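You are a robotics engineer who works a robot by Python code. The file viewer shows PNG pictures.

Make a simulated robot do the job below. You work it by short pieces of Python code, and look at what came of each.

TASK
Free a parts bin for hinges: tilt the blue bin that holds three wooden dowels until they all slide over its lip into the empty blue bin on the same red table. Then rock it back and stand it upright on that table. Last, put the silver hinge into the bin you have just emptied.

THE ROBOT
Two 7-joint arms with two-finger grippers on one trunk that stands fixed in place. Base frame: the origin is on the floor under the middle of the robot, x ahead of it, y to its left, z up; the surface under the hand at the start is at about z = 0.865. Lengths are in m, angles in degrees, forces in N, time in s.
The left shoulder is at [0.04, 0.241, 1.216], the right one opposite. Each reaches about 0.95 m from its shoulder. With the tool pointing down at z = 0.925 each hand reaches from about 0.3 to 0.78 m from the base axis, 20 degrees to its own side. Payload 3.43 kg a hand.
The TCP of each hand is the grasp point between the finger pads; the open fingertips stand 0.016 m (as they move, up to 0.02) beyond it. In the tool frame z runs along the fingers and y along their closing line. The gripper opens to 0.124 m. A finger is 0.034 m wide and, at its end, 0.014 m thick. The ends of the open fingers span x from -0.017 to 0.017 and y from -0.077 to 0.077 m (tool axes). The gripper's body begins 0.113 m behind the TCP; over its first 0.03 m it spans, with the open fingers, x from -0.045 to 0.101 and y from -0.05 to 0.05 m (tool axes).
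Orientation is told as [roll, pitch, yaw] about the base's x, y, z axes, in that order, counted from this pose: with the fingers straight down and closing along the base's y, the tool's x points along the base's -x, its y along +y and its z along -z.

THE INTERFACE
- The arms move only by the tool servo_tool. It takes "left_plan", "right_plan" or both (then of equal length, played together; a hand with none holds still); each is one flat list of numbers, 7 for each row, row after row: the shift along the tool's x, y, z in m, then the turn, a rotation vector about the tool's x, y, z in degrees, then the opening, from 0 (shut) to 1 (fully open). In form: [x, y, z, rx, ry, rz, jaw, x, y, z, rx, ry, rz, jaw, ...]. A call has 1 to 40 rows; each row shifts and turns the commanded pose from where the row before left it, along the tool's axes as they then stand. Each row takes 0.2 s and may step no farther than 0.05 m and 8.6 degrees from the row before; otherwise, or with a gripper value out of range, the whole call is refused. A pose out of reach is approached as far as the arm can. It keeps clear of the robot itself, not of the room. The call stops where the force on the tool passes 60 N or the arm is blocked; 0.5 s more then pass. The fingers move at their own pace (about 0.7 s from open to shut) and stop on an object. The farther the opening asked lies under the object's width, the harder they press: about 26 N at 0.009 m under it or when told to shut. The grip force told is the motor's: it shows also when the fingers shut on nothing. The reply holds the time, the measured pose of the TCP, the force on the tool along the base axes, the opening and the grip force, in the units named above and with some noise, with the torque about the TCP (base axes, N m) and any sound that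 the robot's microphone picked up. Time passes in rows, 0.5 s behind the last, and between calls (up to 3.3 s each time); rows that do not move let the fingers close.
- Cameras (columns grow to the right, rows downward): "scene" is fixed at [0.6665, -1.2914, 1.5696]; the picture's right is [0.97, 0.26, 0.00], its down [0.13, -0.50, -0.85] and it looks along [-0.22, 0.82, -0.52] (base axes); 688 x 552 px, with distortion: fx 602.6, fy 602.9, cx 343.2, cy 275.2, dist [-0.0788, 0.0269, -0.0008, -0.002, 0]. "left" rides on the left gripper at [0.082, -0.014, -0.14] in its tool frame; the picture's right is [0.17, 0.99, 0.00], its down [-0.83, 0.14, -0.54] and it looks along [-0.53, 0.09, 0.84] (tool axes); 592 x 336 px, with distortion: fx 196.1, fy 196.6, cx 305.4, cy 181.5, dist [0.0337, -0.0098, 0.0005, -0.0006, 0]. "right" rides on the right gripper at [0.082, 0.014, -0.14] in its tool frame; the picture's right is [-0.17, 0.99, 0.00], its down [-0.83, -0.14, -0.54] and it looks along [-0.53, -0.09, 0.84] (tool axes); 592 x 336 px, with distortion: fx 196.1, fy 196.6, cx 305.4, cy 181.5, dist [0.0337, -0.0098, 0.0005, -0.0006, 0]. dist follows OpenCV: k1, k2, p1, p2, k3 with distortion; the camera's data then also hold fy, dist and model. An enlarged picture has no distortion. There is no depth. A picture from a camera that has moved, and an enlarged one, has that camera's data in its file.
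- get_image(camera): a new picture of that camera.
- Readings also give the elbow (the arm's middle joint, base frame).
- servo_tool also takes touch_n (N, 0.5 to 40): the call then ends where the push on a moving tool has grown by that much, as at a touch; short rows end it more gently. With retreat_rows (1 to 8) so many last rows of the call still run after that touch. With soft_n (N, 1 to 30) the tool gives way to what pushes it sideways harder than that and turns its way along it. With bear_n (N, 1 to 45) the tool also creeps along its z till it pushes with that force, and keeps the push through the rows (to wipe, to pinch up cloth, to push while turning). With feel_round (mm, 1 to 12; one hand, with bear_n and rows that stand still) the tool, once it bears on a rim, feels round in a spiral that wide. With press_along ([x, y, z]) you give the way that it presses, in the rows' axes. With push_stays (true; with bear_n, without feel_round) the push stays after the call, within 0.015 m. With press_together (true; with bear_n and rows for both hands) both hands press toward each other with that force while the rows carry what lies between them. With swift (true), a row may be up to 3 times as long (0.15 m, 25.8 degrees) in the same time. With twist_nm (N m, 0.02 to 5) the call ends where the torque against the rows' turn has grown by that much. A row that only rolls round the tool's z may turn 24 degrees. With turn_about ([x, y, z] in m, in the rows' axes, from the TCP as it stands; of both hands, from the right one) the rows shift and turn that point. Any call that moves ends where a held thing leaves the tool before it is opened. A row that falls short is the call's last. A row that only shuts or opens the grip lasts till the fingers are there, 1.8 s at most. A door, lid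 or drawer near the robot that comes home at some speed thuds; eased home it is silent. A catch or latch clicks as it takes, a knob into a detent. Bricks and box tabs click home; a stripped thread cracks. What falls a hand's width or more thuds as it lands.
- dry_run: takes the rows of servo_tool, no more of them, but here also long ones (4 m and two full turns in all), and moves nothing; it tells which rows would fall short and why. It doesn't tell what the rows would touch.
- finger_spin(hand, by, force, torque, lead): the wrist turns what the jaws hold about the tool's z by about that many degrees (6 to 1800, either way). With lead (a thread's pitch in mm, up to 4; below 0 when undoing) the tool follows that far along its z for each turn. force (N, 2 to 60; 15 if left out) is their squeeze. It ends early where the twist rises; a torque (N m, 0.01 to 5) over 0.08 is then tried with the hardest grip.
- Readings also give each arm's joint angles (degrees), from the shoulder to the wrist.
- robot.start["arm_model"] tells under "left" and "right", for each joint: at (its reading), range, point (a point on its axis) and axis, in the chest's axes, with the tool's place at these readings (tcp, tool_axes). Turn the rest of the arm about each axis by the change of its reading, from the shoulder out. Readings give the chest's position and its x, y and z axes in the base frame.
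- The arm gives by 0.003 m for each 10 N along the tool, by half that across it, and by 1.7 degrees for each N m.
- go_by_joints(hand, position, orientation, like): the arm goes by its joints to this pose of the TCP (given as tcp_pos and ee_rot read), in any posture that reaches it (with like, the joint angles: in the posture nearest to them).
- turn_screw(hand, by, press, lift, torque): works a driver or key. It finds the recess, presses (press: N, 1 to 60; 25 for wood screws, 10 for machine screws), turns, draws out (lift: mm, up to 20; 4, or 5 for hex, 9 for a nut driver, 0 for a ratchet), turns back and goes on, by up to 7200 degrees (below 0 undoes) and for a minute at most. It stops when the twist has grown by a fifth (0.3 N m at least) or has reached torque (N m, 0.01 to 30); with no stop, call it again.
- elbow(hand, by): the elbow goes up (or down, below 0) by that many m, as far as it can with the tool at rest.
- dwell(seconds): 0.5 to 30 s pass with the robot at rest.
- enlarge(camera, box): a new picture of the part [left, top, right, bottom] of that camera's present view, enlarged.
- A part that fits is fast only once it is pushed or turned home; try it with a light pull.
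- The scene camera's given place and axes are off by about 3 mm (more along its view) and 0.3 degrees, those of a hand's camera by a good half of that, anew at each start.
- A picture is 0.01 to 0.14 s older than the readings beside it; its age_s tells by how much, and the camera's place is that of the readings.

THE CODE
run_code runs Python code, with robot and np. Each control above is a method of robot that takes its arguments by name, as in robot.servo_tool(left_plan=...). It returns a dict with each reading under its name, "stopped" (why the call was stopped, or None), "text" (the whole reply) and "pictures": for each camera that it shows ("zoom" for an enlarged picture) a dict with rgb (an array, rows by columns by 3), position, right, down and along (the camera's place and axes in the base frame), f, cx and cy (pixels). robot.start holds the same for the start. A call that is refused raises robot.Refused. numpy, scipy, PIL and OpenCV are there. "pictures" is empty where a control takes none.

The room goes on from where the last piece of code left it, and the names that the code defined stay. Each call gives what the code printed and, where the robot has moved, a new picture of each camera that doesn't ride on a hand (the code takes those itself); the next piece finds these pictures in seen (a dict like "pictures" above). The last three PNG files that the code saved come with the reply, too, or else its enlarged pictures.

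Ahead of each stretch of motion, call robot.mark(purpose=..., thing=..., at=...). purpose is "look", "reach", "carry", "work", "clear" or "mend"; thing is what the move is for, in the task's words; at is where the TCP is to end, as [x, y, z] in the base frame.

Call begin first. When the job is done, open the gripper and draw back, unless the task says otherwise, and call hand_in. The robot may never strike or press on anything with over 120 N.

Request:
begin()

```text
The code runs in /workdir/runs/start0.
clock: 0.0
left_tcp_pos: [0.3405, 0.0097, 1.2877]
left_ee_rot: [-0.1, 0.0, -23.9]
left_force: [-0.3, 0.4, 0.2]
left_ft_torque: [0.02, 0.0, -0.05]
left_opening: 0.1241
left_grasp_force: 0.1
left_joint angles: [128.1, 18.9, -79.9, 100.9, -95.3, 128.5, -159.8]
left_elbow: [0.3179, 0.329, 1.4389]
right_tcp_pos: [0.4161, -0.474, 1.2612]
right_ee_rot: [-0.1, 0.0, -24.0]
right_force: [-0.1, 0.2, -0.6]
right_ft_torque: [-0.01, -0.04, 0.03]
right_opening: 0.1239
right_grasp_force: 0.1
right_joint angles: [113.9, -15.4, 71.9, 92.4, 5.9, 145.5, 60.0]
right_elbow: [0.3645, -0.1739, 1.369]
chest position: [0.0002, 0.0006, 1.216]
chest axes: [[1.0, 0.0, 0.0], [0.0, 1.0, 0.0], [0.0, 0.0, 1.0]]
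at 0 s; pictures: scene
```

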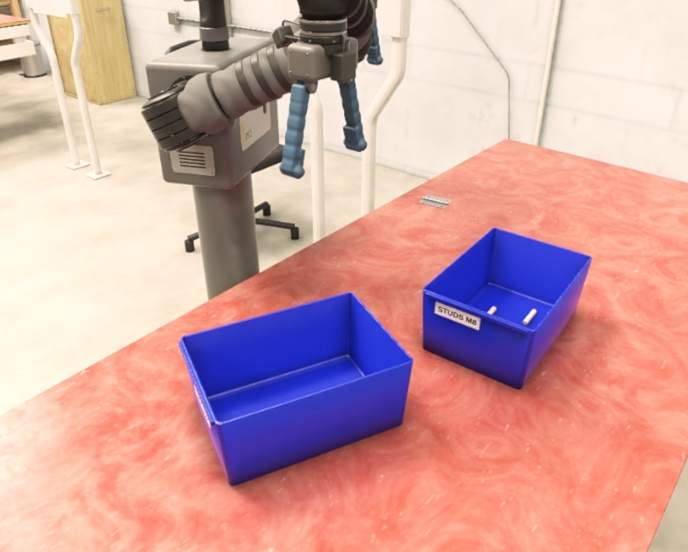

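```python
import numpy as np, cv2
from PIL import Image
print(robot.start.keys())
print(robot.start['arm_model'])
P={}
for c in ['scene','left','right']:
    r=robot.get_image(camera=c)
    p=r['pictures'][c]; P[c]=p
    print(c,{k:v for k,v in p.items() if k!='rgb'})
    im=Image.fromarray(p['rgb']); im=im.resize((im.width*2,im.height*2),Image.LANCZOS); im.save(f'{c}0.png')
print(r['text'])
```

```text
dict_keys(['stopped', 'text', 'clock', 'left_tcp_pos', 'left_ee_rot', 'left_force', 'left_ft_torque', 'left_opening', 'left_grasp_force', 'left_joint angles', 'left_elbow', 'right_tcp_pos', 'right_ee_rot', 'right_force', 'right_ft_torque', 'right_opening', 'right_grasp_force', 'right_joint angles', 'right_elbow', 'chest position', 'chest axes', 'pictures', 'arm_model'])
{'left': {'at': [128.11, 18.88, -79.87, 100.93, -95.25, 128.47, -159.82], 'range': [[-66.0, 170.0], [-23.0, 147.0], [-147.0, 147.0], [2.0, 144.0], [-164.0, 164.0], [-164.0, 164.0], [-172.0, 172.0]], 'point': [[0.04, 0.1683, 0.0], [0.04, 0.2412, 0.0], [0.1218, 0.2768, 0.0642], [0.3171, 0.3307, 0.2243], [0.3406, 0.2311, 0.2675], [0.3402, 0.0103, 0.3168], [0.3402, 0.0102, 0.2618]], 'axis': [[0.0, -1.0, 0.0], [-0.6171, 0.0, 0.7869], [-0.7445, -0.3235, -0.5839], [0.6523, -0.1664, -0.7395], [0.0017, 0.9759, -0.2181], [0.6028, 0.6229, 0.4987], [0.0006, 0.0018, 1.0]], 'slides': [False, False, False, False, False, False, False], 'tcp': [0.3401, 0.0099, 0.0718], 'tool_axes': [[-0.9142, 0.4052, -0.0002], [0.4052, 0.9142, -0.0019], [-0.0006, -0.0018, -1.0]]}, 'right': {'at': [113.87, -15.36, 71.93, 92.36, 5.93, 145.49, 60.04], 'range': [[-66.0, 170.0], [-23.0, 147.0], [-147.0, 147.0], [2.0, 144.0], [-164.0, 164.0], [-164.0, 164.0], [-172.0, 172.0]], 'point': [[0.04, -0.1684, 0.0], [0.04, -0.2413, 0.0], [0.1369, -0.2121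, 0.0429], [0.3662, -0.1728, 0.155], [0.4012, -0.2644, 0.2069], [0.4166, -0.4741, 0.2905], [0.4166, -0.4742, 0.2355]], 'axis': [[0.0, -1.0, 0.0], [0.4047, 0.0, -0.9145], [0.8818, 0.2649, 0.3902], [0.4599, -0.2991, -0.8361], [0.0684, -0.9269, 0.3691], [0.5095, -0.7009, -0.4992], [-0.0002, -0.0015, -1.0]], 'slides': [False, False, False, False, False, False, False], 'tcp': [0.4166, -0.4745, 0.0455], 'tool_axes': [[-0.9136, 0.4066, -0.0004], [0.4066, 0.9136, -0.0015], [-0.0002, -0.0015, -1.0]]}}
scene {'position': array([ 0.6665, -1.2914,  1.5696]), 'right': array([0.9662, 0.2577, 0.    ]), 'down': array([ 0.1342, -0.5033, -0.8536]), 'along': array([-0.22  ,  0.8248, -0.5209]), 'f': 602.6, 'cx': 343.2, 'cy': 275.2, 'fy': 602.9, 'dist': array([-0.0788,  0.0269, -0.0008, -0.002 ,  0.    ]), 'model': 'radial', 'age_s': 0.041}
left {'position': array([0.2594, 0.0301, 1.4266]), 'right': array([ 0.2466,  0.9691, -0.0013]), 'down': array([ 0.8166, -0.2071,  0.5386]), 'along': array([ 0.5218, -0.1339, -0.8425]), 'f': 196.1, 'cx': 305.4, 'cy': 181.5, 'fy': 196.6, 'dist': array([ 0.0337, -0.0098,  0.0005, -0.0006,  0.    ]), 'model': 'radial', 'age_s': 0.024}
right {'position': array([ 0.3498, -0.4288,  1.4007]), 'right': array([ 0.5526,  0.8334, -0.0014]), 'down': array([ 0.7013, -0.4641,  0.5412]), 'along': array([ 0.4504, -0.3001, -0.8409]), 'f': 196.1, 'cx': 305.4, 'cy': 181.5, 'fy': 196.6, 'dist': array([ 0.0337, -0.0098,  0.0005, -0.0006,  0.    ]), 'model': 'radial', 'age_s': 0.031}
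taken
at 0 s; pictures: scene0.png, left0.png, right0.png
```

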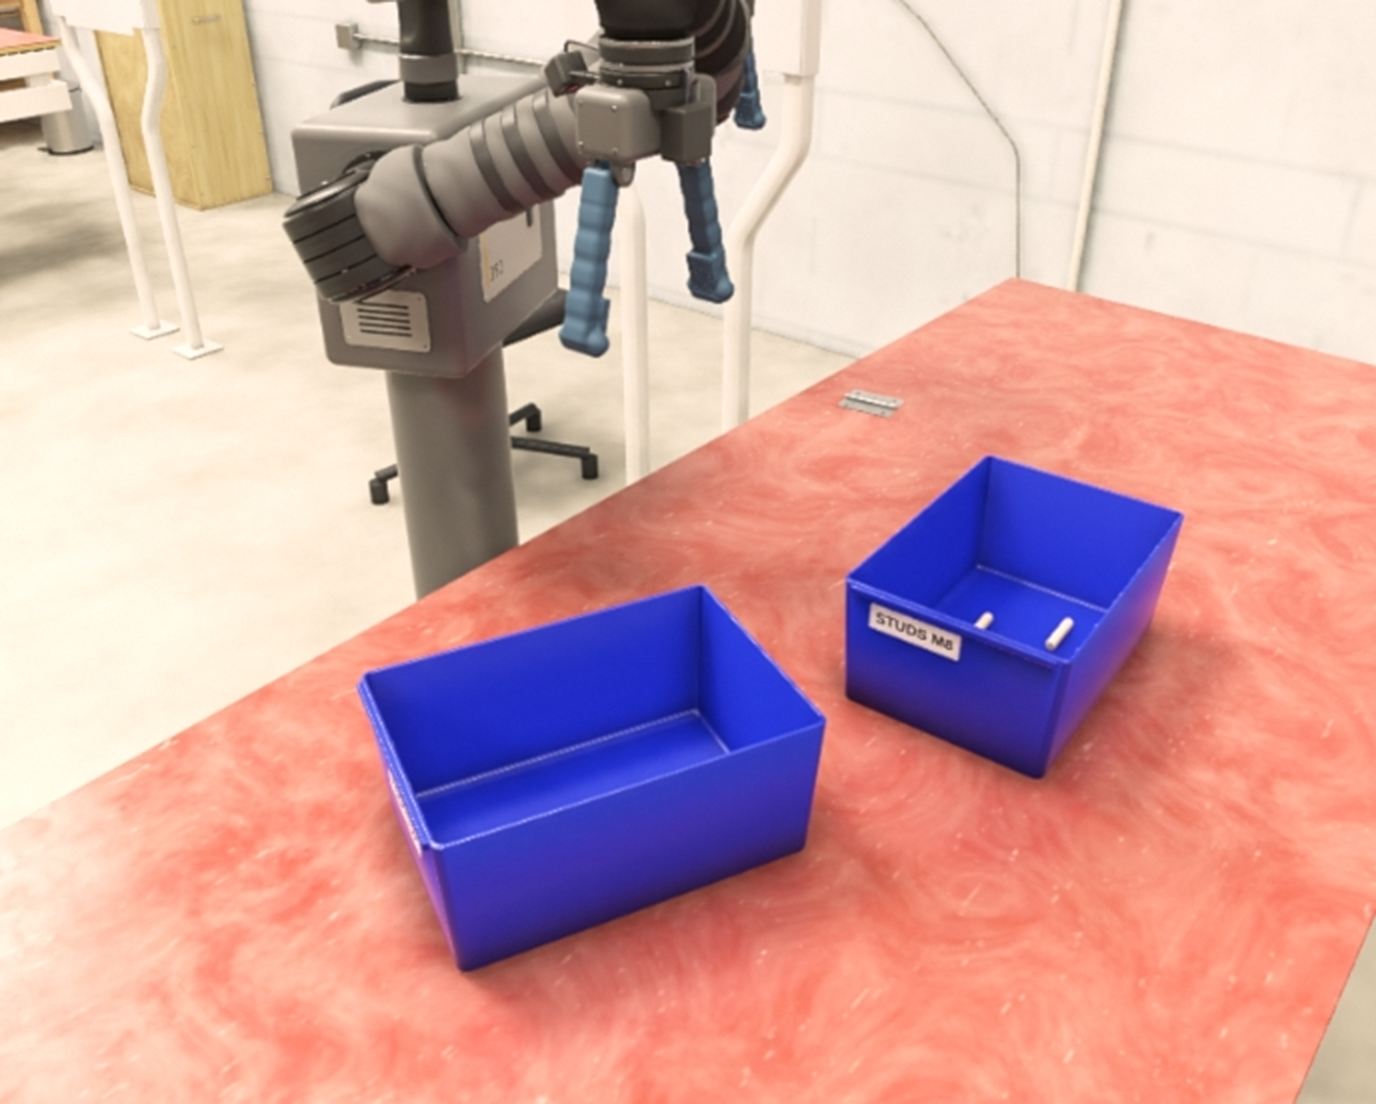

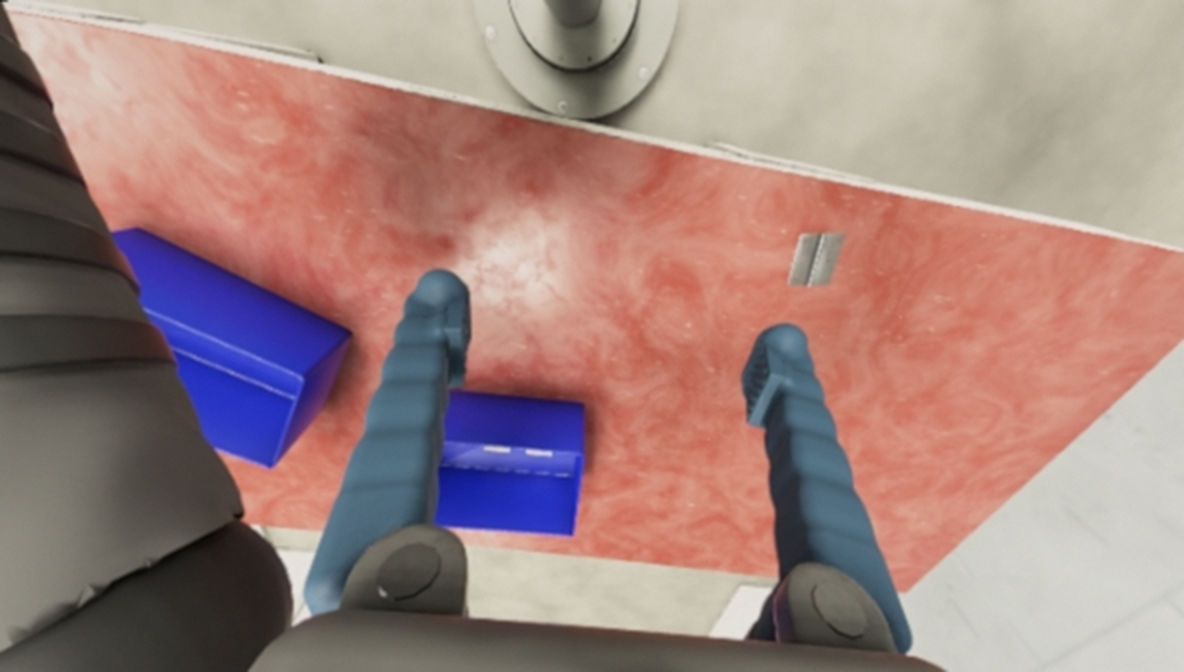

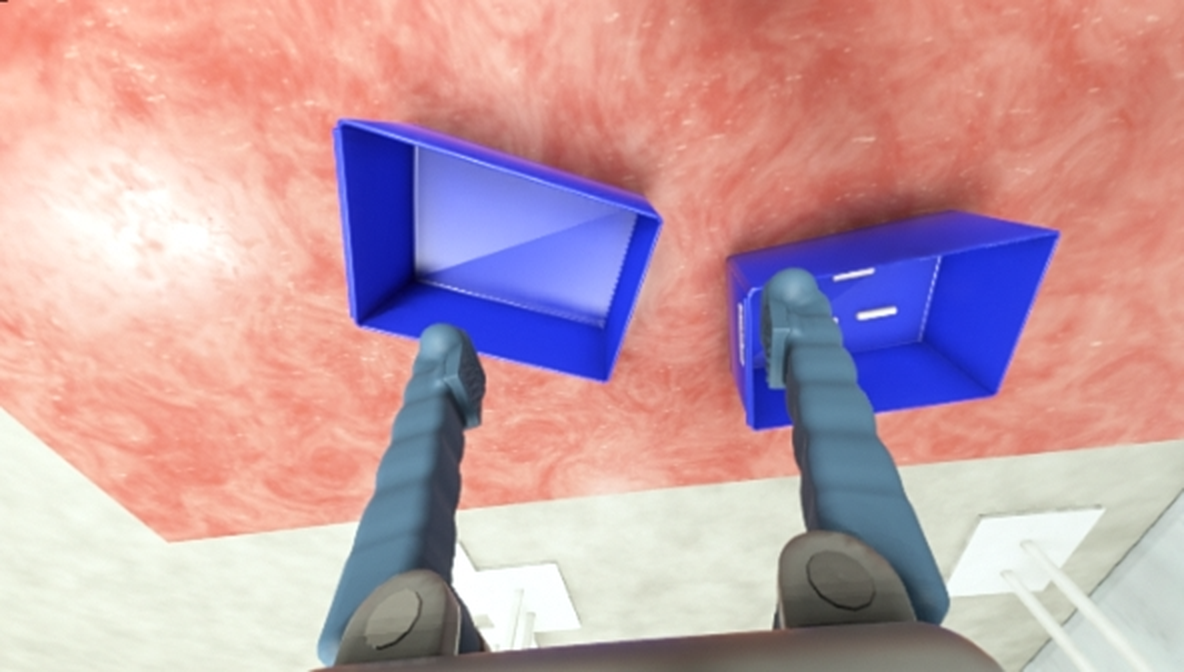

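```python
def ray(p,u,v):
    K=np.array([[p['f'],0,p['cx']],[0,p.get('fy',p['f']),p['cy']],[0,0,1.]])
    d=p.get('dist',None)
    if d is None: d=np.zeros(5)
    xy=cv2.undistortPoints(np.array([[[u,v]]],float),K,np.array(d,float),None,None)[0,0]
    v_=np.array(p['right'])*xy[0]+np.array(p['down'])*xy[1]+np.array(p['along'])
    return np.array(p['position'],float),v_/np.linalg.norm(v_)
def onz(p,u,v,z):
    o,d=ray(p,u,v); return o+d*(z-o[2])/d[2]
def tri(*obs):
    A=np.zeros((3,3));b=np.zeros(3);rs=[]
    for p,u,v in obs:
        o,d=ray(p,u,v);M=np.eye(3)-np.outer(d,d);A+=M;b+=M@o;rs.append((o,M))
    X=np.linalg.solve(A,b)
    return X,[float(np.linalg.norm(M@(X-o))) for o,M in rs]
def proj(p,X):
    X=np.atleast_2d(np.array(X,float))-p['position']
    c=np.stack([X@p['right'],X@p['down'],X@p['along']],1)
    K=np.array([[p['f'],0,p['cx']],[0,p.get('fy',p['f']),p['cy']],[0,0,1.]])
    d=p.get('dist',None)
    if d is None: d=np.zeros(5)
    return cv2.projectPoints(c,np.zeros(3),np.zeros(3),K,np.array(d,float))[0][:,0]
np.set_printoptions(precision=4,suppress=True)
Z={}
def zoom(name,cam,box,save=True):
    r=robot.enlarge(camera=cam,box=box); p=r['pictures']['zoom']; Z[name]=p
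    if save: Image.fromarray(p['rgb']).save(name+'.png')
    print(name,p['rgb'].shape,{k:v for k,v in p.items() if k!='rgb'})
    return p
zoom('sA','scene',[405,215,605,400])
zoom('sB','scene',[165,275,425,495])
zoom('sH','scene',[395,170,475,230])
```

```text
sA (548, 688, 3) {'position': array([ 0.6665, -1.2914,  1.5696]), 'right': array([0.9662, 0.2577, 0.    ]), 'down': array([ 0.1342, -0.5033, -0.8536]), 'along': array([-0.22  ,  0.8248, -0.5209]), 'f': 1751.8, 'cx': -134.7, 'cy': 177.6, 'age_s': 0.041}
sB (548, 688, 3) {'position': array([ 0.6665, -1.2914,  1.5696]), 'right': array([0.9662, 0.2577, 0.    ]), 'down': array([ 0.1342, -0.5033, -0.8536]), 'along': array([-0.22  ,  0.8248, -0.5209]), 'f': 1477.0, 'cx': 463.7, 'cy': 0.3, 'age_s': 0.041}
sH (548, 688, 3) {'position': array([ 0.6665, -1.2914,  1.5696]), 'right': array([0.9662, 0.2577, 0.    ]), 'down': array([ 0.1342, -0.5033, -0.8536]), 'along': array([-0.22  ,  0.8248, -0.5209]), 'f': 5127.8, 'cx': -441.7, 'cy': 916.4, 'age_s': 0.041}
at 0 s; pictures: sA.png, sB.png, sH.png
```

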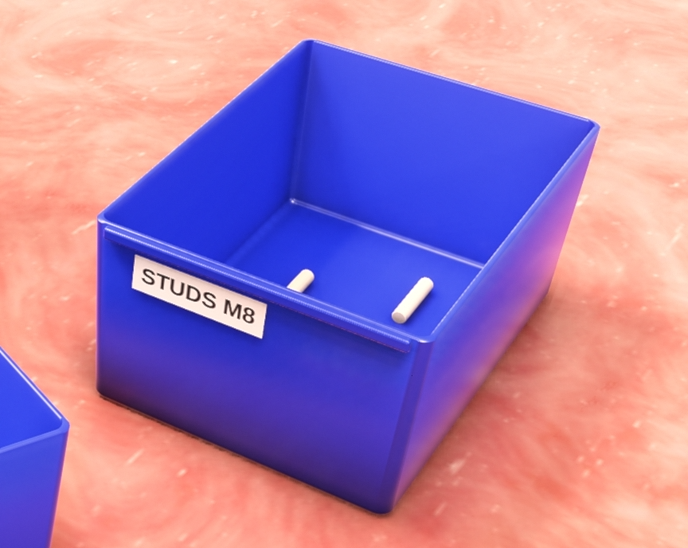

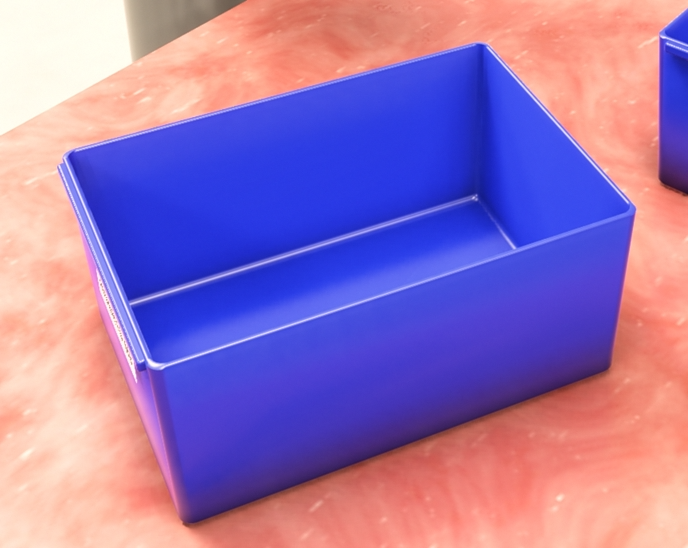

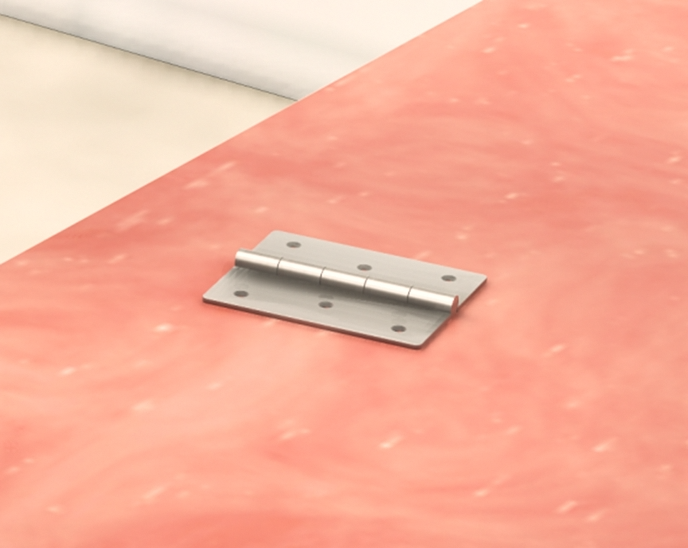

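```python
zoom('rA','right',[355,90,540,225])
zoom('rB','right',[155,50,340,200])
zoom('lH','left',[375,105,440,155])
```

```text
rA (335, 592, 3) {'position': array([ 0.3498, -0.4288,  1.4007]), 'right': array([ 0.5526,  0.8334, -0.0014]), 'down': array([ 0.7013, -0.4641,  0.5412]), 'along': array([ 0.4504, -0.3001, -0.8409]), 'f': 490.2, 'cx': -51.6, 'cy': 226.3, 'age_s': 0.031}
rB (335, 592, 3) {'position': array([ 0.3498, -0.4288,  1.4007]), 'right': array([ 0.5526,  0.8334, -0.0014]), 'down': array([ 0.7013, -0.4641,  0.5412]), 'along': array([ 0.4504, -0.3001, -0.8409]), 'f': 443.6, 'cx': 424.0, 'cy': 292.9, 'age_s': 0.031}
lH (335, 592, 3) {'position': array([0.2594, 0.0301, 1.4266]), 'right': array([ 0.2466,  0.9691, -0.0013]), 'down': array([ 0.8166, -0.2071,  0.5386]), 'along': array([ 0.5218, -0.1339, -0.8425]), 'f': 1323.8, 'cx': -386.1, 'cy': 511.1, 'age_s': 0.024}
at 0 s; pictures: rA.png, rB.png, lH.png
```

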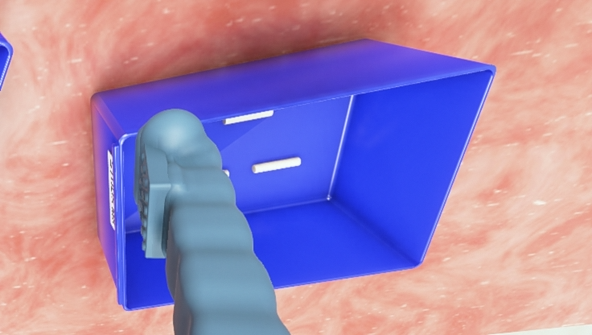

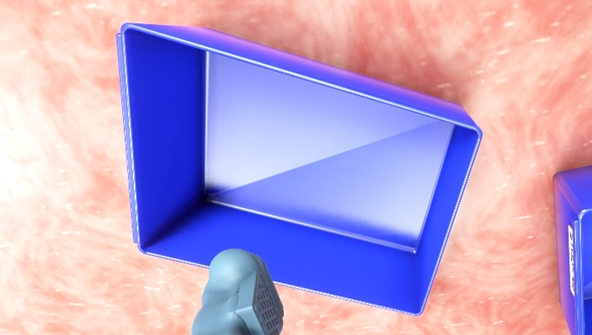

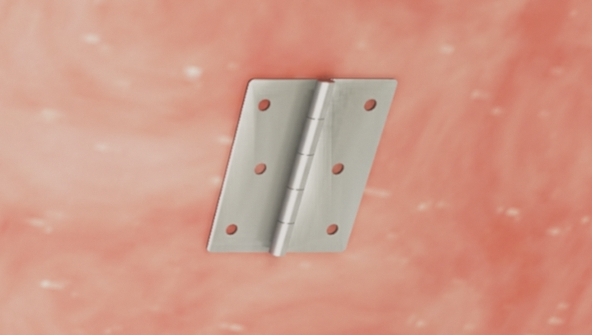

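```python
zoom('lA','left',[205,185,310,275])
zoom('lB','left',[45,105,185,245])
```

```text
lA (335, 592, 3) {'position': array([0.2594, 0.0301, 1.4266]), 'right': array([ 0.2466,  0.9691, -0.0013]), 'down': array([ 0.8166, -0.2071,  0.5386]), 'along': array([ 0.5218, -0.1339, -0.8425]), 'f': 736.3, 'cx': 474.1, 'cy': -13.0, 'age_s': 0.024}
lB (335, 592, 3) {'position': array([0.2594, 0.0301, 1.4266]), 'right': array([ 0.2466,  0.9691, -0.0013]), 'down': array([ 0.8166, -0.2071,  0.5386]), 'along': array([ 0.5218, -0.1339, -0.8425]), 'f': 477.0, 'cx': 747.3, 'cy': 182.9, 'age_s': 0.024}
at 0 s; pictures: lA.png, lB.png
```

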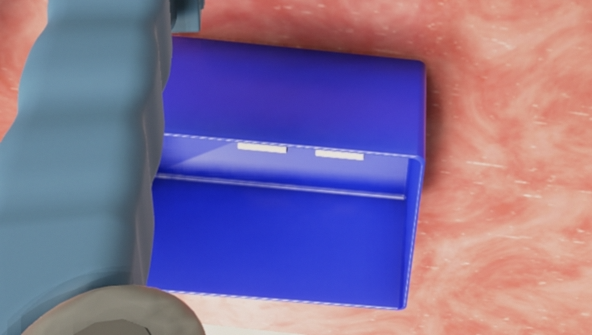

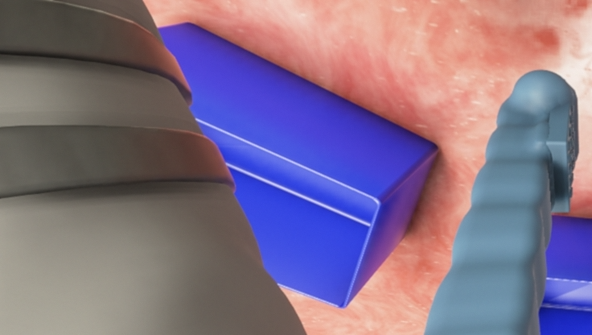

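```python
sA,rA,lA,sB,rB,lB,sH,lH=[Z[k] for k in 'sA rA lA sB rB lB sH lH'.split()]
A={'t--':tri((sA,99,218),(rA,120,135)),'t-+':tri((sA,308,39),(rA,496,67),(lA,424,157)),'t++':tri((sA,600,123),(rA,420,266),(lA,406,309)),'t+-':tri((sA,428,343),(rA,124,310)),
'b--':tri((sA,97,395),(rA,92,95))}
for k,v in A.items(): print('A',k,v)
print(onz(sA,388,516,.865),onz(sA,97,395,.865),onz(rA,367,39,.865),onz(lA,425,61,.865),onz(rA,92,95,.865))
B={'t--':tri((sB,63,153),(rB,123,22)),'t-+':tri((sB,484,42),(rB,483,130),(lB,380,200)),'t++':tri((sB,636,208),(rB,420,316),(lB,345,308)),'t+-':tri((sB,152,370),(rB,139,252))}
for k,v in B.items(): print('B',k,v)
print(onz(sB,186,526,.865),onz(sB,611,369,.865),onz(lB,439,148,.865),onz(lB,189,22,.865))
H=[tri((sH,241,294),(lH,264,105)),tri((sH,325,305),(lH,260,169)),tri((sH,398,328),(lH,231,229)),tri((sH,293,244),(lH,370,105)),tri((sH,364,267),(lH,337,169)),tri((sH,448,278),(lH,332,229))]
for h in H: print(h)
for (a,b),(c,d) in [((201,299),(248,79)),((420,348),(207,251)),((488,276),(345,251)),((274,229),(398,79))]:
    print(tri((sH,a,b),(lH,c,d)),onz(lH,c,d,.867))
print('dowels',tri((sA,413,300),(rA,276,165)),tri((sA,309,273),(rA,272,113)))
```

```text
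A t-- (array([ 0.5719, -0.3946,  0.9963]), [0.0017537156970708707, 0.0017537156970709627])
A t-+ (array([ 0.6817, -0.1187,  0.9956]), [0.002736082961979865, 0.00169937727767095, 0.004388244611214876])
A t++ (array([ 0.8745, -0.194 ,  0.9955]), [0.0025535049947603846, 0.001539015123573261, 0.004057179381891314])
A t+- (array([ 0.7645, -0.4723,  0.9966]), [0.00020352571332555314, 0.00020352571332539149])
A b-- (array([ 0.5814, -0.3916,  0.8616]), [0.0003439041833874942, 0.00034390418338729284])
[ 0.7633 -0.4649  0.865 ] [ 0.5816 -0.3962  0.865 ] [ 0.684 -0.128  0.865] [ 0.6779 -0.1262  0.865 ] [ 0.5803 -0.3917  0.865 ]
B t-- (array([ 0.227 , -0.6303,  0.9965]), [0.000918555228875227, 0.0009185552288751941])
B t-+ (array([ 0.4518, -0.4357,  0.9958]), [0.001475412253047568, 0.001675533182694193, 0.0029450883493070935])
B t++ (array([ 0.5873, -0.5919,  0.9963]), [0.0011449415836848045, 0.0024962901754974833, 0.002938500533146329])
B t+- (array([ 0.363 , -0.7889,  0.9969]), [0.0007808121980180536, 0.0007808121980180495])
[ 0.3641 -0.7812  0.865 ] [ 0.58   -0.5956  0.865 ] [ 0.4523 -0.4448  0.865 ] [ 0.2362 -0.628   0.865 ]
(array([0.4819, 0.2579, 0.8648]), [0.0038203886994424715, 0.0038203886994423604])
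(array([0.5099, 0.2565, 0.8647]), [0.003719164465556372, 0.0037191644655565127])
(array([0.535 , 0.2444, 0.8647]), [0.003945239900852534, 0.0039452399008526404])
(array([0.4929, 0.3012, 0.8651]), [0.003945420401259559, 0.003945420401259677])
(array([0.5183, 0.2889, 0.8649]), [0.003986718428367102, 0.003986718428366974])
(array([0.5462, 0.2881, 0.8644]), [0.003984853105298697, 0.003984853105298678])
(array([0.4695, 0.2516, 0.8643]), [0.004008906411214466, 0.004008906411214452]) [0.4645 0.2486 0.867 ]
(array([0.5436, 0.2344, 0.8632]), [0.0037951644183570397, 0.003795164418357022]) [0.5377 0.2312 0.867 ]
(array([0.5588, 0.2944, 0.8637]), [0.004001591671725837, 0.004001591671725887]) [0.5528 0.2907 0.867 ]
(array([0.4848, 0.3122, 0.8649]), [0.0041251229089436636, 0.004125122908943445]) [0.4798 0.3089 0.867 ]
dowels (array([ 0.7762, -0.2453,  0.8714]), [0.0003607218343653653, 0.00036072183436486484]) (array([ 0.7057, -0.2341,  0.8741]), [0.00013942788563224258, 0.00013942788563248656])
at 0 s; pictures: none, as the robot has not moved
```

```python
zoom('g1','scene',[250,10,400,190])
zoom('g2','right',[150,120,480,336])
zoom('g3','scene',[270,120,380,190])
```

```text
g1 (548, 688, 3) {'position': array([ 0.6665, -1.2914,  1.5696]), 'right': array([0.9662, 0.2577, 0.    ]), 'down': array([ 0.1342, -0.5033, -0.8536]), 'along': array([-0.22  ,  0.8248, -0.5209]), 'f': 1797.0, 'cx': 398.2, 'cy': 802.0, 'age_s': 0.041}
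g2 (335, 592, 3) {'position': array([ 0.3498, -0.4288,  1.4007]), 'right': array([ 0.5526,  0.8334, -0.0014]), 'down': array([ 0.7013, -0.4641,  0.5412]), 'along': array([ 0.4504, -0.3001, -0.8409]), 'f': 308.6, 'cx': 281.1, 'cy': 96.1, 'age_s': 0.031}
g3 (548, 688, 3) {'position': array([ 0.6665, -1.2914,  1.5696]), 'right': array([0.9662, 0.2577, 0.    ]), 'down': array([ 0.1342, -0.5033, -0.8536]), 'along': array([-0.22  ,  0.8248, -0.5209]), 'f': 3749.6, 'cx': 457.1, 'cy': 1024.3, 'age_s': 0.041}
at 0 s; pictures: g1.png, g2.png, g3.png
```

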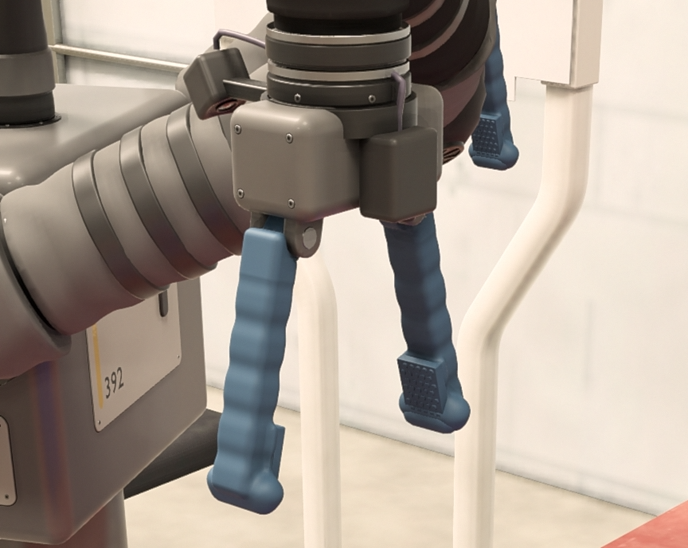

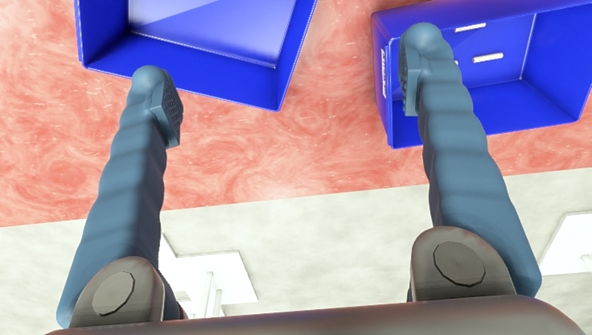

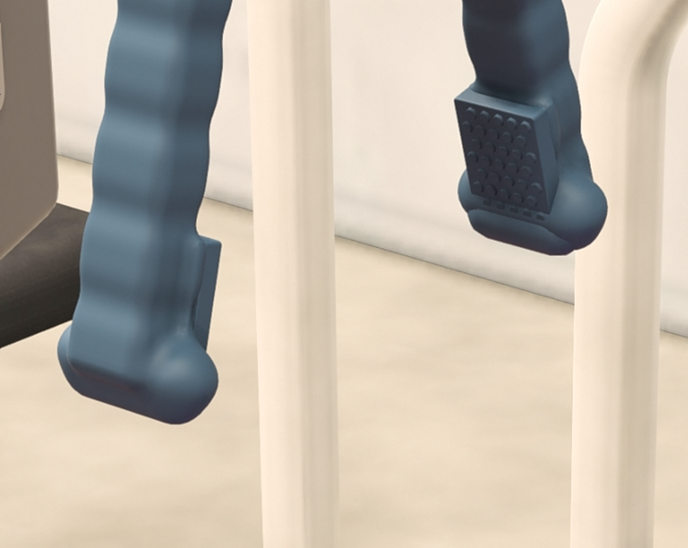

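```python
from scipy.spatial.transform import Rotation as Rot, Slerp
from scipy.optimize import least_squares
AM=robot.start['arm_model']; CH=np.array([0,0,1.216])
R0=np.diag([-1.,1,-1])
def rpy2R(rpy): return Rot.from_euler('xyz',rpy,degrees=True).as_matrix()@R0
def R2rpy(R): return Rot.from_matrix(R@R0.T).as_euler('xyz',degrees=True)
def rv(ax,deg): ax=np.array(ax,float); return Rot.from_rotvec(ax/np.linalg.norm(ax)*np.radians(deg)).as_matrix()
def fk(h,q):
    m=AM[h]; R=np.eye(3); t=np.zeros(3); pts=[]
    for i in range(7):
        p=np.array(m['point'][i]); pts.append(R@p+t+CH)
        Ri=rv(m['axis'][i],q[i]-m['at'][i]); t=t+R@(p-Ri@p); R=R@Ri
    return R@np.array(m['tcp'])+t+CH, R@np.array(m['tool_axes']).T, np.array(pts)
def ik(h,p,R,q0,w=0.002):
    rg=np.array(AM[h]['range']); q0=np.clip(q0,rg[:,0]+1e-3,rg[:,1]-1e-3)
    def f(q):
        a,b,_=fk(h,q); return np.r_[(a-p)*1000,np.degrees(Rot.from_matrix(b@R.T).as_rotvec())*3,w*(q-q0)*10]
    s=least_squares(f,q0,bounds=(rg[:,0],rg[:,1])); a,b,pts=fk(h,s.x)
    return s.x,np.linalg.norm(a-p),np.degrees(Rot.from_matrix(b@R.T).magnitude()),pts
print(rpy2R(robot.start['right_ee_rot']).T, fk('right',AM['right']['at'])[:2])
TZ=0.864; BH=0.132; BL=0.298; BW=0.208
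cA=np.mean([A[k][0] for k in ['t--','t-+','t++','t+-']],0); cB=np.mean([B[k][0] for k in ['t--','t-+','t++','t+-']],0)
def longdir(D):
    v=D['t-+'][0]-D['t--'][0]+D['t++'][0]-D['t+-'][0]; v[2]=0; return v/np.linalg.norm(v),np.linalg.norm(v)/2
uA,_=longdir(A); uB,__=longdir(B); nA=np.array([uA[1],-uA[0],0]); nB=np.array([uB[1],-uB[0],0])
print(cA,uA,_,np.degrees(np.arctan2(uA[1],uA[0])),cB,uB,__,np.degrees(np.arctan2(uB[1],uB[0])))
def mkrows(p,R,poses):
    rows=[]
    for (p1,R1,j) in poses:
        rows+=list(R.T@(p1-p))+list(np.degrees(Rot.from_matrix(R.T@R1).as_rotvec()))+[j]
        p,R=p1,R1
    return [float(x) for x in rows]
# bin frame: x = n (to far wall), y = u (to back wall), z up; origin at the rim's middle
RA=np.stack([nA,uA,[0,0,1]],1)
def binpose(yaw,tilt,lat,lip):
    Rb=rv([0,0,1],yaw-90)@rv([1,0,0],tilt)@rv([0,1,0],0)
    # lateral lean about the horizontal pour direction
    Rb=rv([np.cos(np.radians(yaw)),np.sin(np.radians(yaw)),0],lat)@Rb
    return np.array(lip)-Rb@np.array([BW/2,-BL/2,0]),Rb
for sgn in [1,-1]:
  for alpha in [0,25]:
    Rg=np.stack([[0,sgn,0],[sgn,0,0],[0,0,-1]],1).astype(float); Rg=rv([1,0,0],-alpha)@Rg
    pg=np.array([-BW/2+0.002,0,-0.045])
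    q=np.array(AM['right']['at']); p0=np.array(robot.start['right_tcp_pos']); Rs=rpy2R(robot.start['right_ee_rot'])
    keys=[(cA+RA@pg+[0,0,.1],RA@Rg),(cA+RA@pg,RA@Rg),(cA+RA@pg+[0,0,.17],RA@Rg)]
    for tl in [45,70,90,110,130]:
        c,Rb=binpose(55,tl,12*min(1,tl/90),[cB[0]+.03,cB[1]+.03,1.03+max(0,BH*np.cos(np.radians(tl)))]); keys.append((c+Rb@pg,Rb@Rg))
    print('sgn',sgn,'alpha',alpha)
    pp,RR=p0,Rs
    for p1,R1 in keys:
        sl=Slerp([0,1],Rot.from_matrix([RR,R1]))
        for s in np.linspace(0,1,5)[1:]:
            q,e,er,pts=ik('right',pp+(p1-pp)*s,sl(s).as_matrix(),q)
        pp,RR=p1,R1
        print(np.round(p1,3),np.round(q),round(e,4),round(er,1),'elb',np.round(pts[3],2),'wr',np.round(pts[5],2))
    print(robot.dry_run(right_plan=mkrows(p0,Rs,[(a,b,0.3) for a,b in keys]))['text'])
```

```text
[[-0.9135  0.4067  0.    ]
 [ 0.4067  0.9135 -0.0017]
 [-0.0007 -0.0016 -1.    ]] (array([ 0.4166, -0.4745,  1.2615]), array([[-0.9136,  0.4066, -0.0002],
       [ 0.4066,  0.9136, -0.0015],
       [-0.0004, -0.0015, -1.    ]]))
[ 0.7232 -0.2949  0.996 ] [0.3687 0.9296 0.    ] 0.298116233033282 68.36609230342994 [ 0.4073 -0.6117  0.9964] [0.7537 0.6572 0.    ] 0.2979259557446362 41.087829038108765
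sgn 1 alpha 0
[ 0.628 -0.257  1.051] [ 78. -23.  54.  70.  40. 164. 172.] 0.0208 8.2 elb [ 0.38 -0.12  1.16] wr [ 0.64 -0.29  1.29]
[ 0.628 -0.257  0.951] [ 62. -23.  43.  79.  54. 164. 172.] 0.0184 10.2 elb [ 0.36 -0.12  1.07] wr [ 0.62 -0.28  1.2 ]
[ 0.628 -0.257  1.121] [ 91. -23.  64.  64.  29. 164. 172.] 0.021 8.3 elb [ 0.39 -0.12  1.24] wr [ 0.65 -0.29  1.37]
[ 0.354 -0.356  1.218] [143. -12. 104. 122.  10. 138. 161.] 0.0 0.0 elb [ 0.26 -0.19  1.5 ] wr [ 0.27 -0.51  1.39]
[ 0.341 -0.4    1.232] [153.  11. 110. 119.   6. 142. 157.] 0.0 0.0 elb [ 0.21 -0.34  1.53] wr [ 0.22 -0.6   1.31]
[ 0.323 -0.447  1.219] [160.  32. 113. 115.   2. 146. 155.] 0.0 0.0 elb [ 0.15 -0.46  1.49] wr [ 0.18 -0.65  1.22]
[ 0.294 -0.492  1.225] [170.  47. 110. 111. -12. 163. 142.] 0.0 0.0 elb [ 0.09 -0.53  1.44] wr [ 0.15 -0.67  1.14]
[ 0.261 -0.533  1.213] [170.  55. 109. 111.  -7. 164. 140.] 0.0449 12.3 elb [ 0.08 -0.56  1.4 ] wr [ 0.13 -0.66  1.08]
right hand would fall short: row 1, 2, 3, 4, 8 (row 1: joint 2, 6 at its end (1 is at the shoulder); short by 0.226 m and 53.0 degrees; another posture of the arm reaches the last pose)
sgn 1 alpha 25
[ 0.628 -0.257  1.051] [ 67. -23.  27.  70.  36. 164. 172.] 0.0234 12.4 elb [ 0.37 -0.11  1.1 ] wr [ 0.64 -0.18  1.28]
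[ 0.628 -0.257  0.951] [ 56. -23.  26.  75.  43. 164. 172.] 0.0315 15.6 elb [ 0.34 -0.11  1.05] wr [ 0.63 -0.19  1.2 ]
[ 0.628 -0.257  1.121] [ 78. -23.  35.  62.  28. 164. 172.] 0.0313 11.0 elb [ 0.38 -0.11  1.17] wr [ 0.66 -0.19  1.34]
[ 0.354 -0.356  1.218] [120. -23.  81. 116. -14. 164. 136.] 0.0079 2.6 elb [ 0.34 -0.13  1.4 ] wr [ 0.33 -0.46  1.44]
[ 0.341 -0.4    1.232] [135.  -6.  95. 115. -14. 164. 135.] 0.0 0.0 elb [ 0.3  -0.23  1.47] wr [ 0.26 -0.56  1.4 ]
[ 0.323 -0.447  1.219] [144.  14. 103. 111. -15. 164. 135.] 0.0 0.0 elb [ 0.25 -0.36  1.49] wr [ 0.21 -0.64  1.32]
[ 0.294 -0.492  1.225] [158.  32. 106. 107. -18. 164. 139.] 0.0 0.0 elb [ 0.16 -0.46  1.49] wr [ 0.16 -0.69  1.25]
[ 0.261 -0.533  1.213] [170.  47. 103. 104. -17. 164. 142.] 0.0122 4.1 elb [ 0.09 -0.53  1.44] wr [ 0.12 -0.71  1.16]
right hand would fall short: row 1, 2, 3, 4, 5, 8 (row 1: joint 2, 6 at its end (1 is at the shoulder); short by 0.247 m and 61.0 degrees; another posture of the arm reaches the last pose)
sgn -1 alpha 0
[ 0.628 -0.257  1.051] [ 77. -23.  50.  68.  42. 164.   3.] 0.0163 2.0 elb [ 0.38 -0.12  1.16] wr [ 0.65 -0.27  1.29]
[ 0.628 -0.257  0.951] [ 59. -21.  35.  76.  60. 164.   8.] 0.0 0.0 elb [ 0.35 -0.13  1.06] wr [ 0.63 -0.26  1.2 ]
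[ 0.628 -0.257  1.121] [ 91. -23.  63.  60.  29. 164.   2.] 0.016 3.9 elb [ 0.39 -0.12  1.24] wr [ 0.66 -0.27  1.37]
[ 0.354 -0.356  1.218] [161.  -5. 119. 122.  19. 109.   9.] 0.0 0.0 elb [ 0.17 -0.24  1.56] wr [ 0.27 -0.51  1.39]
[ 0.341 -0.4    1.232] [169.  18. 118. 119.  15. 116.   4.] 0.0 0.0 elb [ 0.12 -0.38  1.55] wr [ 0.22 -0.6   1.31]
[ 0.323 -0.447  1.219] [170.  35. 114. 115.   9. 130.  -9.] 0.0 0.0 elb [ 0.1  -0.48  1.49] wr [ 0.18 -0.65  1.22]
[ 0.294 -0.492  1.225] [170.  47. 110. 111. -12. 163. -38.] 0.0 0.0 elb [ 0.09 -0.53  1.44] wr [ 0.15 -0.67  1.14]
[ 0.261 -0.533  1.213] [170.  55. 109. 111.  -7. 164. -40.] 0.0449 12.3 elb [ 0.08 -0.56  1.4 ] wr [ 0.13 -0.66  1.08]
right hand would fall short: row 1, 2, 3, 4, 8 (row 1: the arm would meet the robot's body; short by 0.049 m and 12.0 degrees; another posture of the arm reaches the last pose)
sgn -1 alpha 25
[ 0.628 -0.257  1.051] [ 73. -23.  34.  57.  32. 164.  10.] 0.0114 0.5 elb [ 0.38 -0.11  1.14] wr [ 0.68 -0.17  1.27]
[ 0.628 -0.257  0.951] [ 59. -19.  20.  61.  49. 164.  17.] 0.0 0.0 elb [ 0.35 -0.13  1.06] wr [ 0.67 -0.16  1.17]
[ 0.628 -0.257  1.121] [ 87. -23.  50.  45.  19. 164.  11.] 0.0156 3.2 elb [ 0.39 -0.12  1.22] wr [ 0.69 -0.17  1.34]
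[ 0.354 -0.356  1.218] [120. -23.  81. 116. -14. 164. -44.] 0.0079 2.6 elb [ 0.34 -0.13  1.4 ] wr [ 0.33 -0.46  1.44]
[ 0.341 -0.4    1.232] [135.  -6.  95. 115. -14. 164. -45.] 0.0 0.0 elb [ 0.3  -0.23  1.47] wr [ 0.26 -0.56  1.4 ]
[ 0.323 -0.447  1.219] [144.  14. 103. 111. -15. 164. -45.] 0.0 0.0 elb [ 0.25 -0.36  1.49] wr [ 0.21 -0.64  1.32]
[ 0.294 -0.492  1.225] [158.  32. 106. 107. -18. 164. -41.] 0.0 0.0 elb [ 0.16 -0.46  1.49] wr [ 0.16 -0.69  1.25]
[ 0.261 -0.533  1.213] [170.  47. 103. 104. -17. 164. -38.] 0.0122 4.1 elb [ 0.09 -0.53  1.44] wr [ 0.12 -0.71  1.16]
right hand would fall short: row 1, 2, 3, 4, 5, 8 (row 1: the arm would meet the robot's body; short by 0.154 m and 41.0 degrees; another posture of the arm reaches the last pose)
at 0 s; pictures: scene
```

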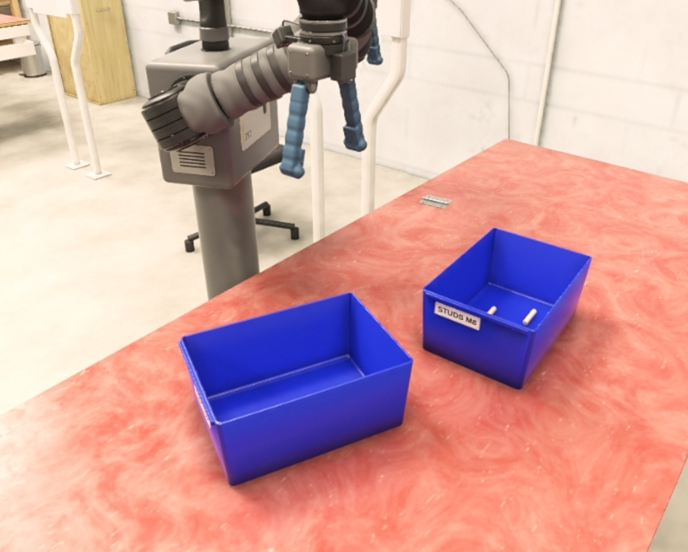

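```python
import time
def fkJ(h,q):
    m=AM[h]; R=np.eye(3); t=np.zeros(3); pts=[];ax=[]
    for i in range(7):
        p=np.array(m['point'][i]); a=np.array(m['axis'][i]); a=a/np.linalg.norm(a); pts.append(R@p+t+CH); ax.append(R@a)
        th=np.radians(q[i]-m['at'][i]); K=np.array([[0,-a[2],a[1]],[a[2],0,-a[0]],[-a[1],a[0],0]])
        Ri=np.eye(3)+np.sin(th)*K+(1-np.cos(th))*K@K; t=t+R@(p-Ri@p); R=R@Ri
    P_=R@np.array(m['tcp'])+t+CH; pts=np.array(pts); ax=np.array(ax)
    return P_,R@np.array(m['tool_axes']).T,pts,np.vstack([np.cross(ax,P_-pts).T,ax.T])
def logR(R): return cv2.Rodrigues(R)[0].ravel()
def ik2(h,p,R,q0,it=40,center=0.0,clip=True):
    rg=np.array(AM[h]['range']); q=np.array(q0,float); mid=rg.mean(1); hw=(rg[:,1]-rg[:,0])/2
    for k in range(it):
        a,b,pts,J=fkJ(h,q); e=np.r_[p-a,0.3*logR(R@b.T)]; J[3:]*=0.3
        Jp=J.T@np.linalg.inv(J@J.T+1e-5*np.eye(6)); dq=np.degrees(Jp@e)
        if center and k<it-4:
            x=(q-mid)/hw; dq+=(np.eye(7)-Jp@J)@(-center*x**5*100/hw*10)
        elif np.linalg.norm(e)<1e-5: break
        n=np.abs(dq).max(); 
        if n>20: dq*=20/n
        q=q+dq
        if clip: q=np.clip(q,rg[:,0],rg[:,1])
    a,b,pts,J=fkJ(h,q)
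    return q,np.linalg.norm(a-p),np.degrees(np.linalg.norm(logR(R@b.T))),pts
def margin(h,q): rg=np.array(AM[h]['range']); return np.minimum(q-rg[:,0],rg[:,1]-q).min()
def sols(h,p,R,n=60,center=0.0):
    rg=np.array(AM[h]['range']); out=[]; rs=np.random.RandomState(0)
    for i in range(n):
        q,e,er,pts=ik2(h,p,R,rs.uniform(rg[:,0],rg[:,1]),it=60,center=center)
        if e<1e-3 and er<.3 and not any(np.abs(q-o[0]).max()<12 for o in out): out.append((q,pts))
    return sorted(out,key=lambda o:-margin(h,o[0]))
t0=time.time()
for sgn in [1,-1]:
    alpha=0
    Rg=np.stack([[0,sgn,0],[sgn,0,0],[0,0,-1]],1).astype(float); Rg=rv([1,0,0],-alpha)@Rg
    pg=np.array([-BW/2+0.002,0,-0.045])
    c,Rb=binpose(55,125,12,[cB[0]+.03,cB[1]+.03,1.03])
    for nm,(p,R) in {'grasp':(cA+RA@pg,RA@Rg),'lift':(cA+RA@pg+[-.05,0,.17],RA@Rg),'pour':(c+Rb@pg,Rb@Rg)}.items():
        print(sgn,nm,p)
        for q,pts in sols('right',p,R,center=1)[:6]: print('   ',np.round(q),round(margin('right',q)),np.round(pts[3],2),np.round(pts[5],2))
print(time.time()-t0)
```

```text
1 grasp [ 0.6283 -0.2573  0.951 ]
    [  92.   37.  -96.   76. -119.  103.  -62.] 45 [ 0.35 -0.44  1.22] [ 0.63 -0.26  1.2 ]
    [ 100.   36. -110.   76. -106.   93.  -59.] 37 [ 0.35 -0.43  1.26] [ 0.63 -0.26  1.2 ]
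    [  68.   32.  -54.   76.  117. -136. -163.] 9 [ 0.35 -0.42  1.11] [ 0.63 -0.26  1.2 ]
    [  59.   24.  -34.   76.  155.  162. -114.] 2 [ 0.35 -0.37  1.06] [ 0.63 -0.26  1.2 ]
1 lift [ 0.5783 -0.2573  1.121 ]
    [ 113.   41. -101.   85. -113.  117.  -65.] 46 [ 0.32 -0.46  1.33] [ 0.58 -0.26  1.37]
    [  99.   41.  -80.   85.  146. -136. -153.] 18 [ 0.33 -0.46  1.27] [ 0.58 -0.26  1.37]
    [ -62.  140.   70.   85. -105.  111.  -63.] 4 [ 0.31 -0.45  1.35] [ 0.58 -0.26  1.37]
    [-52. 144.  53.  85. -89.  99. -62.] 3 [ 0.3  -0.44  1.39] [ 0.58 -0.26  1.37]
    [ -62.  140.   70.   85.  147. -111. -171.] 1 [ 0.31 -0.45  1.35] [ 0.58 -0.26  1.37]
    [ 138.  -23.  146.   85.   17.   84. -123.] 0 [ 0.29 -0.11  1.45] [ 0.58 -0.26  1.37]
1 pour [ 0.2695 -0.5236  1.2175]
    [-23.  30.  67. 109. -47.  89. -75.] 35 [-0.07 -0.45  0.93] [ 0.13 -0.67  1.08]
    [  1.  22.  76. 109. -74. 106. -60.] 35 [ 0.05 -0.41  0.89] [ 0.13 -0.67  1.08]
    [  47.  120.  -96.  109.  -86. -124.   96.] 27 [-0.08 -0.57  1.32] [ 0.13 -0.67  1.08]
    [  88.  126. -112.  109.    4.   99. -139.] 21 [-0.15 -0.55  1.21] [ 0.13 -0.67  1.08]
    [ 110.  133. -116.  109.   -5.   89. -120.] 14 [-0.17 -0.53  1.13] [ 0.13 -0.67  1.08]
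    [ -53.   41.   63.  109. -148.  -84.  126.] 13 [-0.16 -0.5   1.05] [ 0.13 -0.67  1.08]
-1 grasp [ 0.6283 -0.2573  0.951 ]
    [  77.   36.  -72.   76.  119. -121.   11.] 43 [ 0.35 -0.43  1.16] [ 0.63 -0.26  1.2 ]
    [  89.   38.  -92.   76. -123.  106.  117.] 41 [ 0.35 -0.44  1.21] [ 0.63 -0.26  1.2 ]
    [  88.   38.  -91.   76.  123. -107.    4.] 41 [ 0.35 -0.44  1.21] [ 0.63 -0.26  1.2 ]
    [  99.   36. -108.   76. -108.   95.  121.] 39 [ 0.35 -0.43  1.25] [ 0.63 -0.26  1.2 ]
    [ 58.  23. -33.  76. 152. 164.  64.] 0 [ 0.35 -0.37  1.06] [ 0.63 -0.26  1.2 ]
    [115. -23. 141.  76.  33.  72.  59.] 0 [ 0.36 -0.12  1.34] [ 0.63 -0.26  1.2 ]
-1 lift [ 0.5783 -0.2573  1.121 ]
    [ 115.   41. -105.   85. -109.  114.  116.] 42 [ 0.31 -0.46  1.34] [ 0.58 -0.26  1.37]
    [ 108.   42.  -93.   85.  146. -124.   18.] 18 [ 0.32 -0.46  1.3 ] [ 0.58 -0.26  1.37]
    [ -55.  142.   59.   85.  150. -103.    2.] 5 [ 0.3  -0.44  1.38] [ 0.58 -0.26  1.37]
    [-52. 144.  54.  85. -89.  99. 118.] 3 [ 0.3  -0.44  1.39] [ 0.58 -0.26  1.37]
-1 pour [ 0.2695 -0.5236  1.2175]
    [-29.  32.  66. 109. -40.  86. 100.] 35 [-0.09 -0.46  0.95] [ 0.13 -0.67  1.08]
    [-13.  26.  71. 109. -58.  94. 113.] 35 [-0.02 -0.43  0.91] [ 0.13 -0.67  1.08]
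    [  6.  21.  78. 109. -79. 110. 121.] 35 [ 0.08 -0.4   0.89] [ 0.13 -0.67  1.08]
    [ 40. 120. -93. 109.   6. 129.   4.] 27 [-0.06 -0.57  1.34] [ 0.13 -0.67  1.08]
    [  45.  120.  -95.  109.  -84. -126.  -84.] 27 [-0.07 -0.57  1.33] [ 0.13 -0.67  1.08]
    [  70.  123. -106.  109. -101. -110.  -83.] 24 [-0.12 -0.57  1.27] [ 0.13 -0.67  1.08]
13.206907987594604
at 0 s; pictures: none, as the robot has not moved
```

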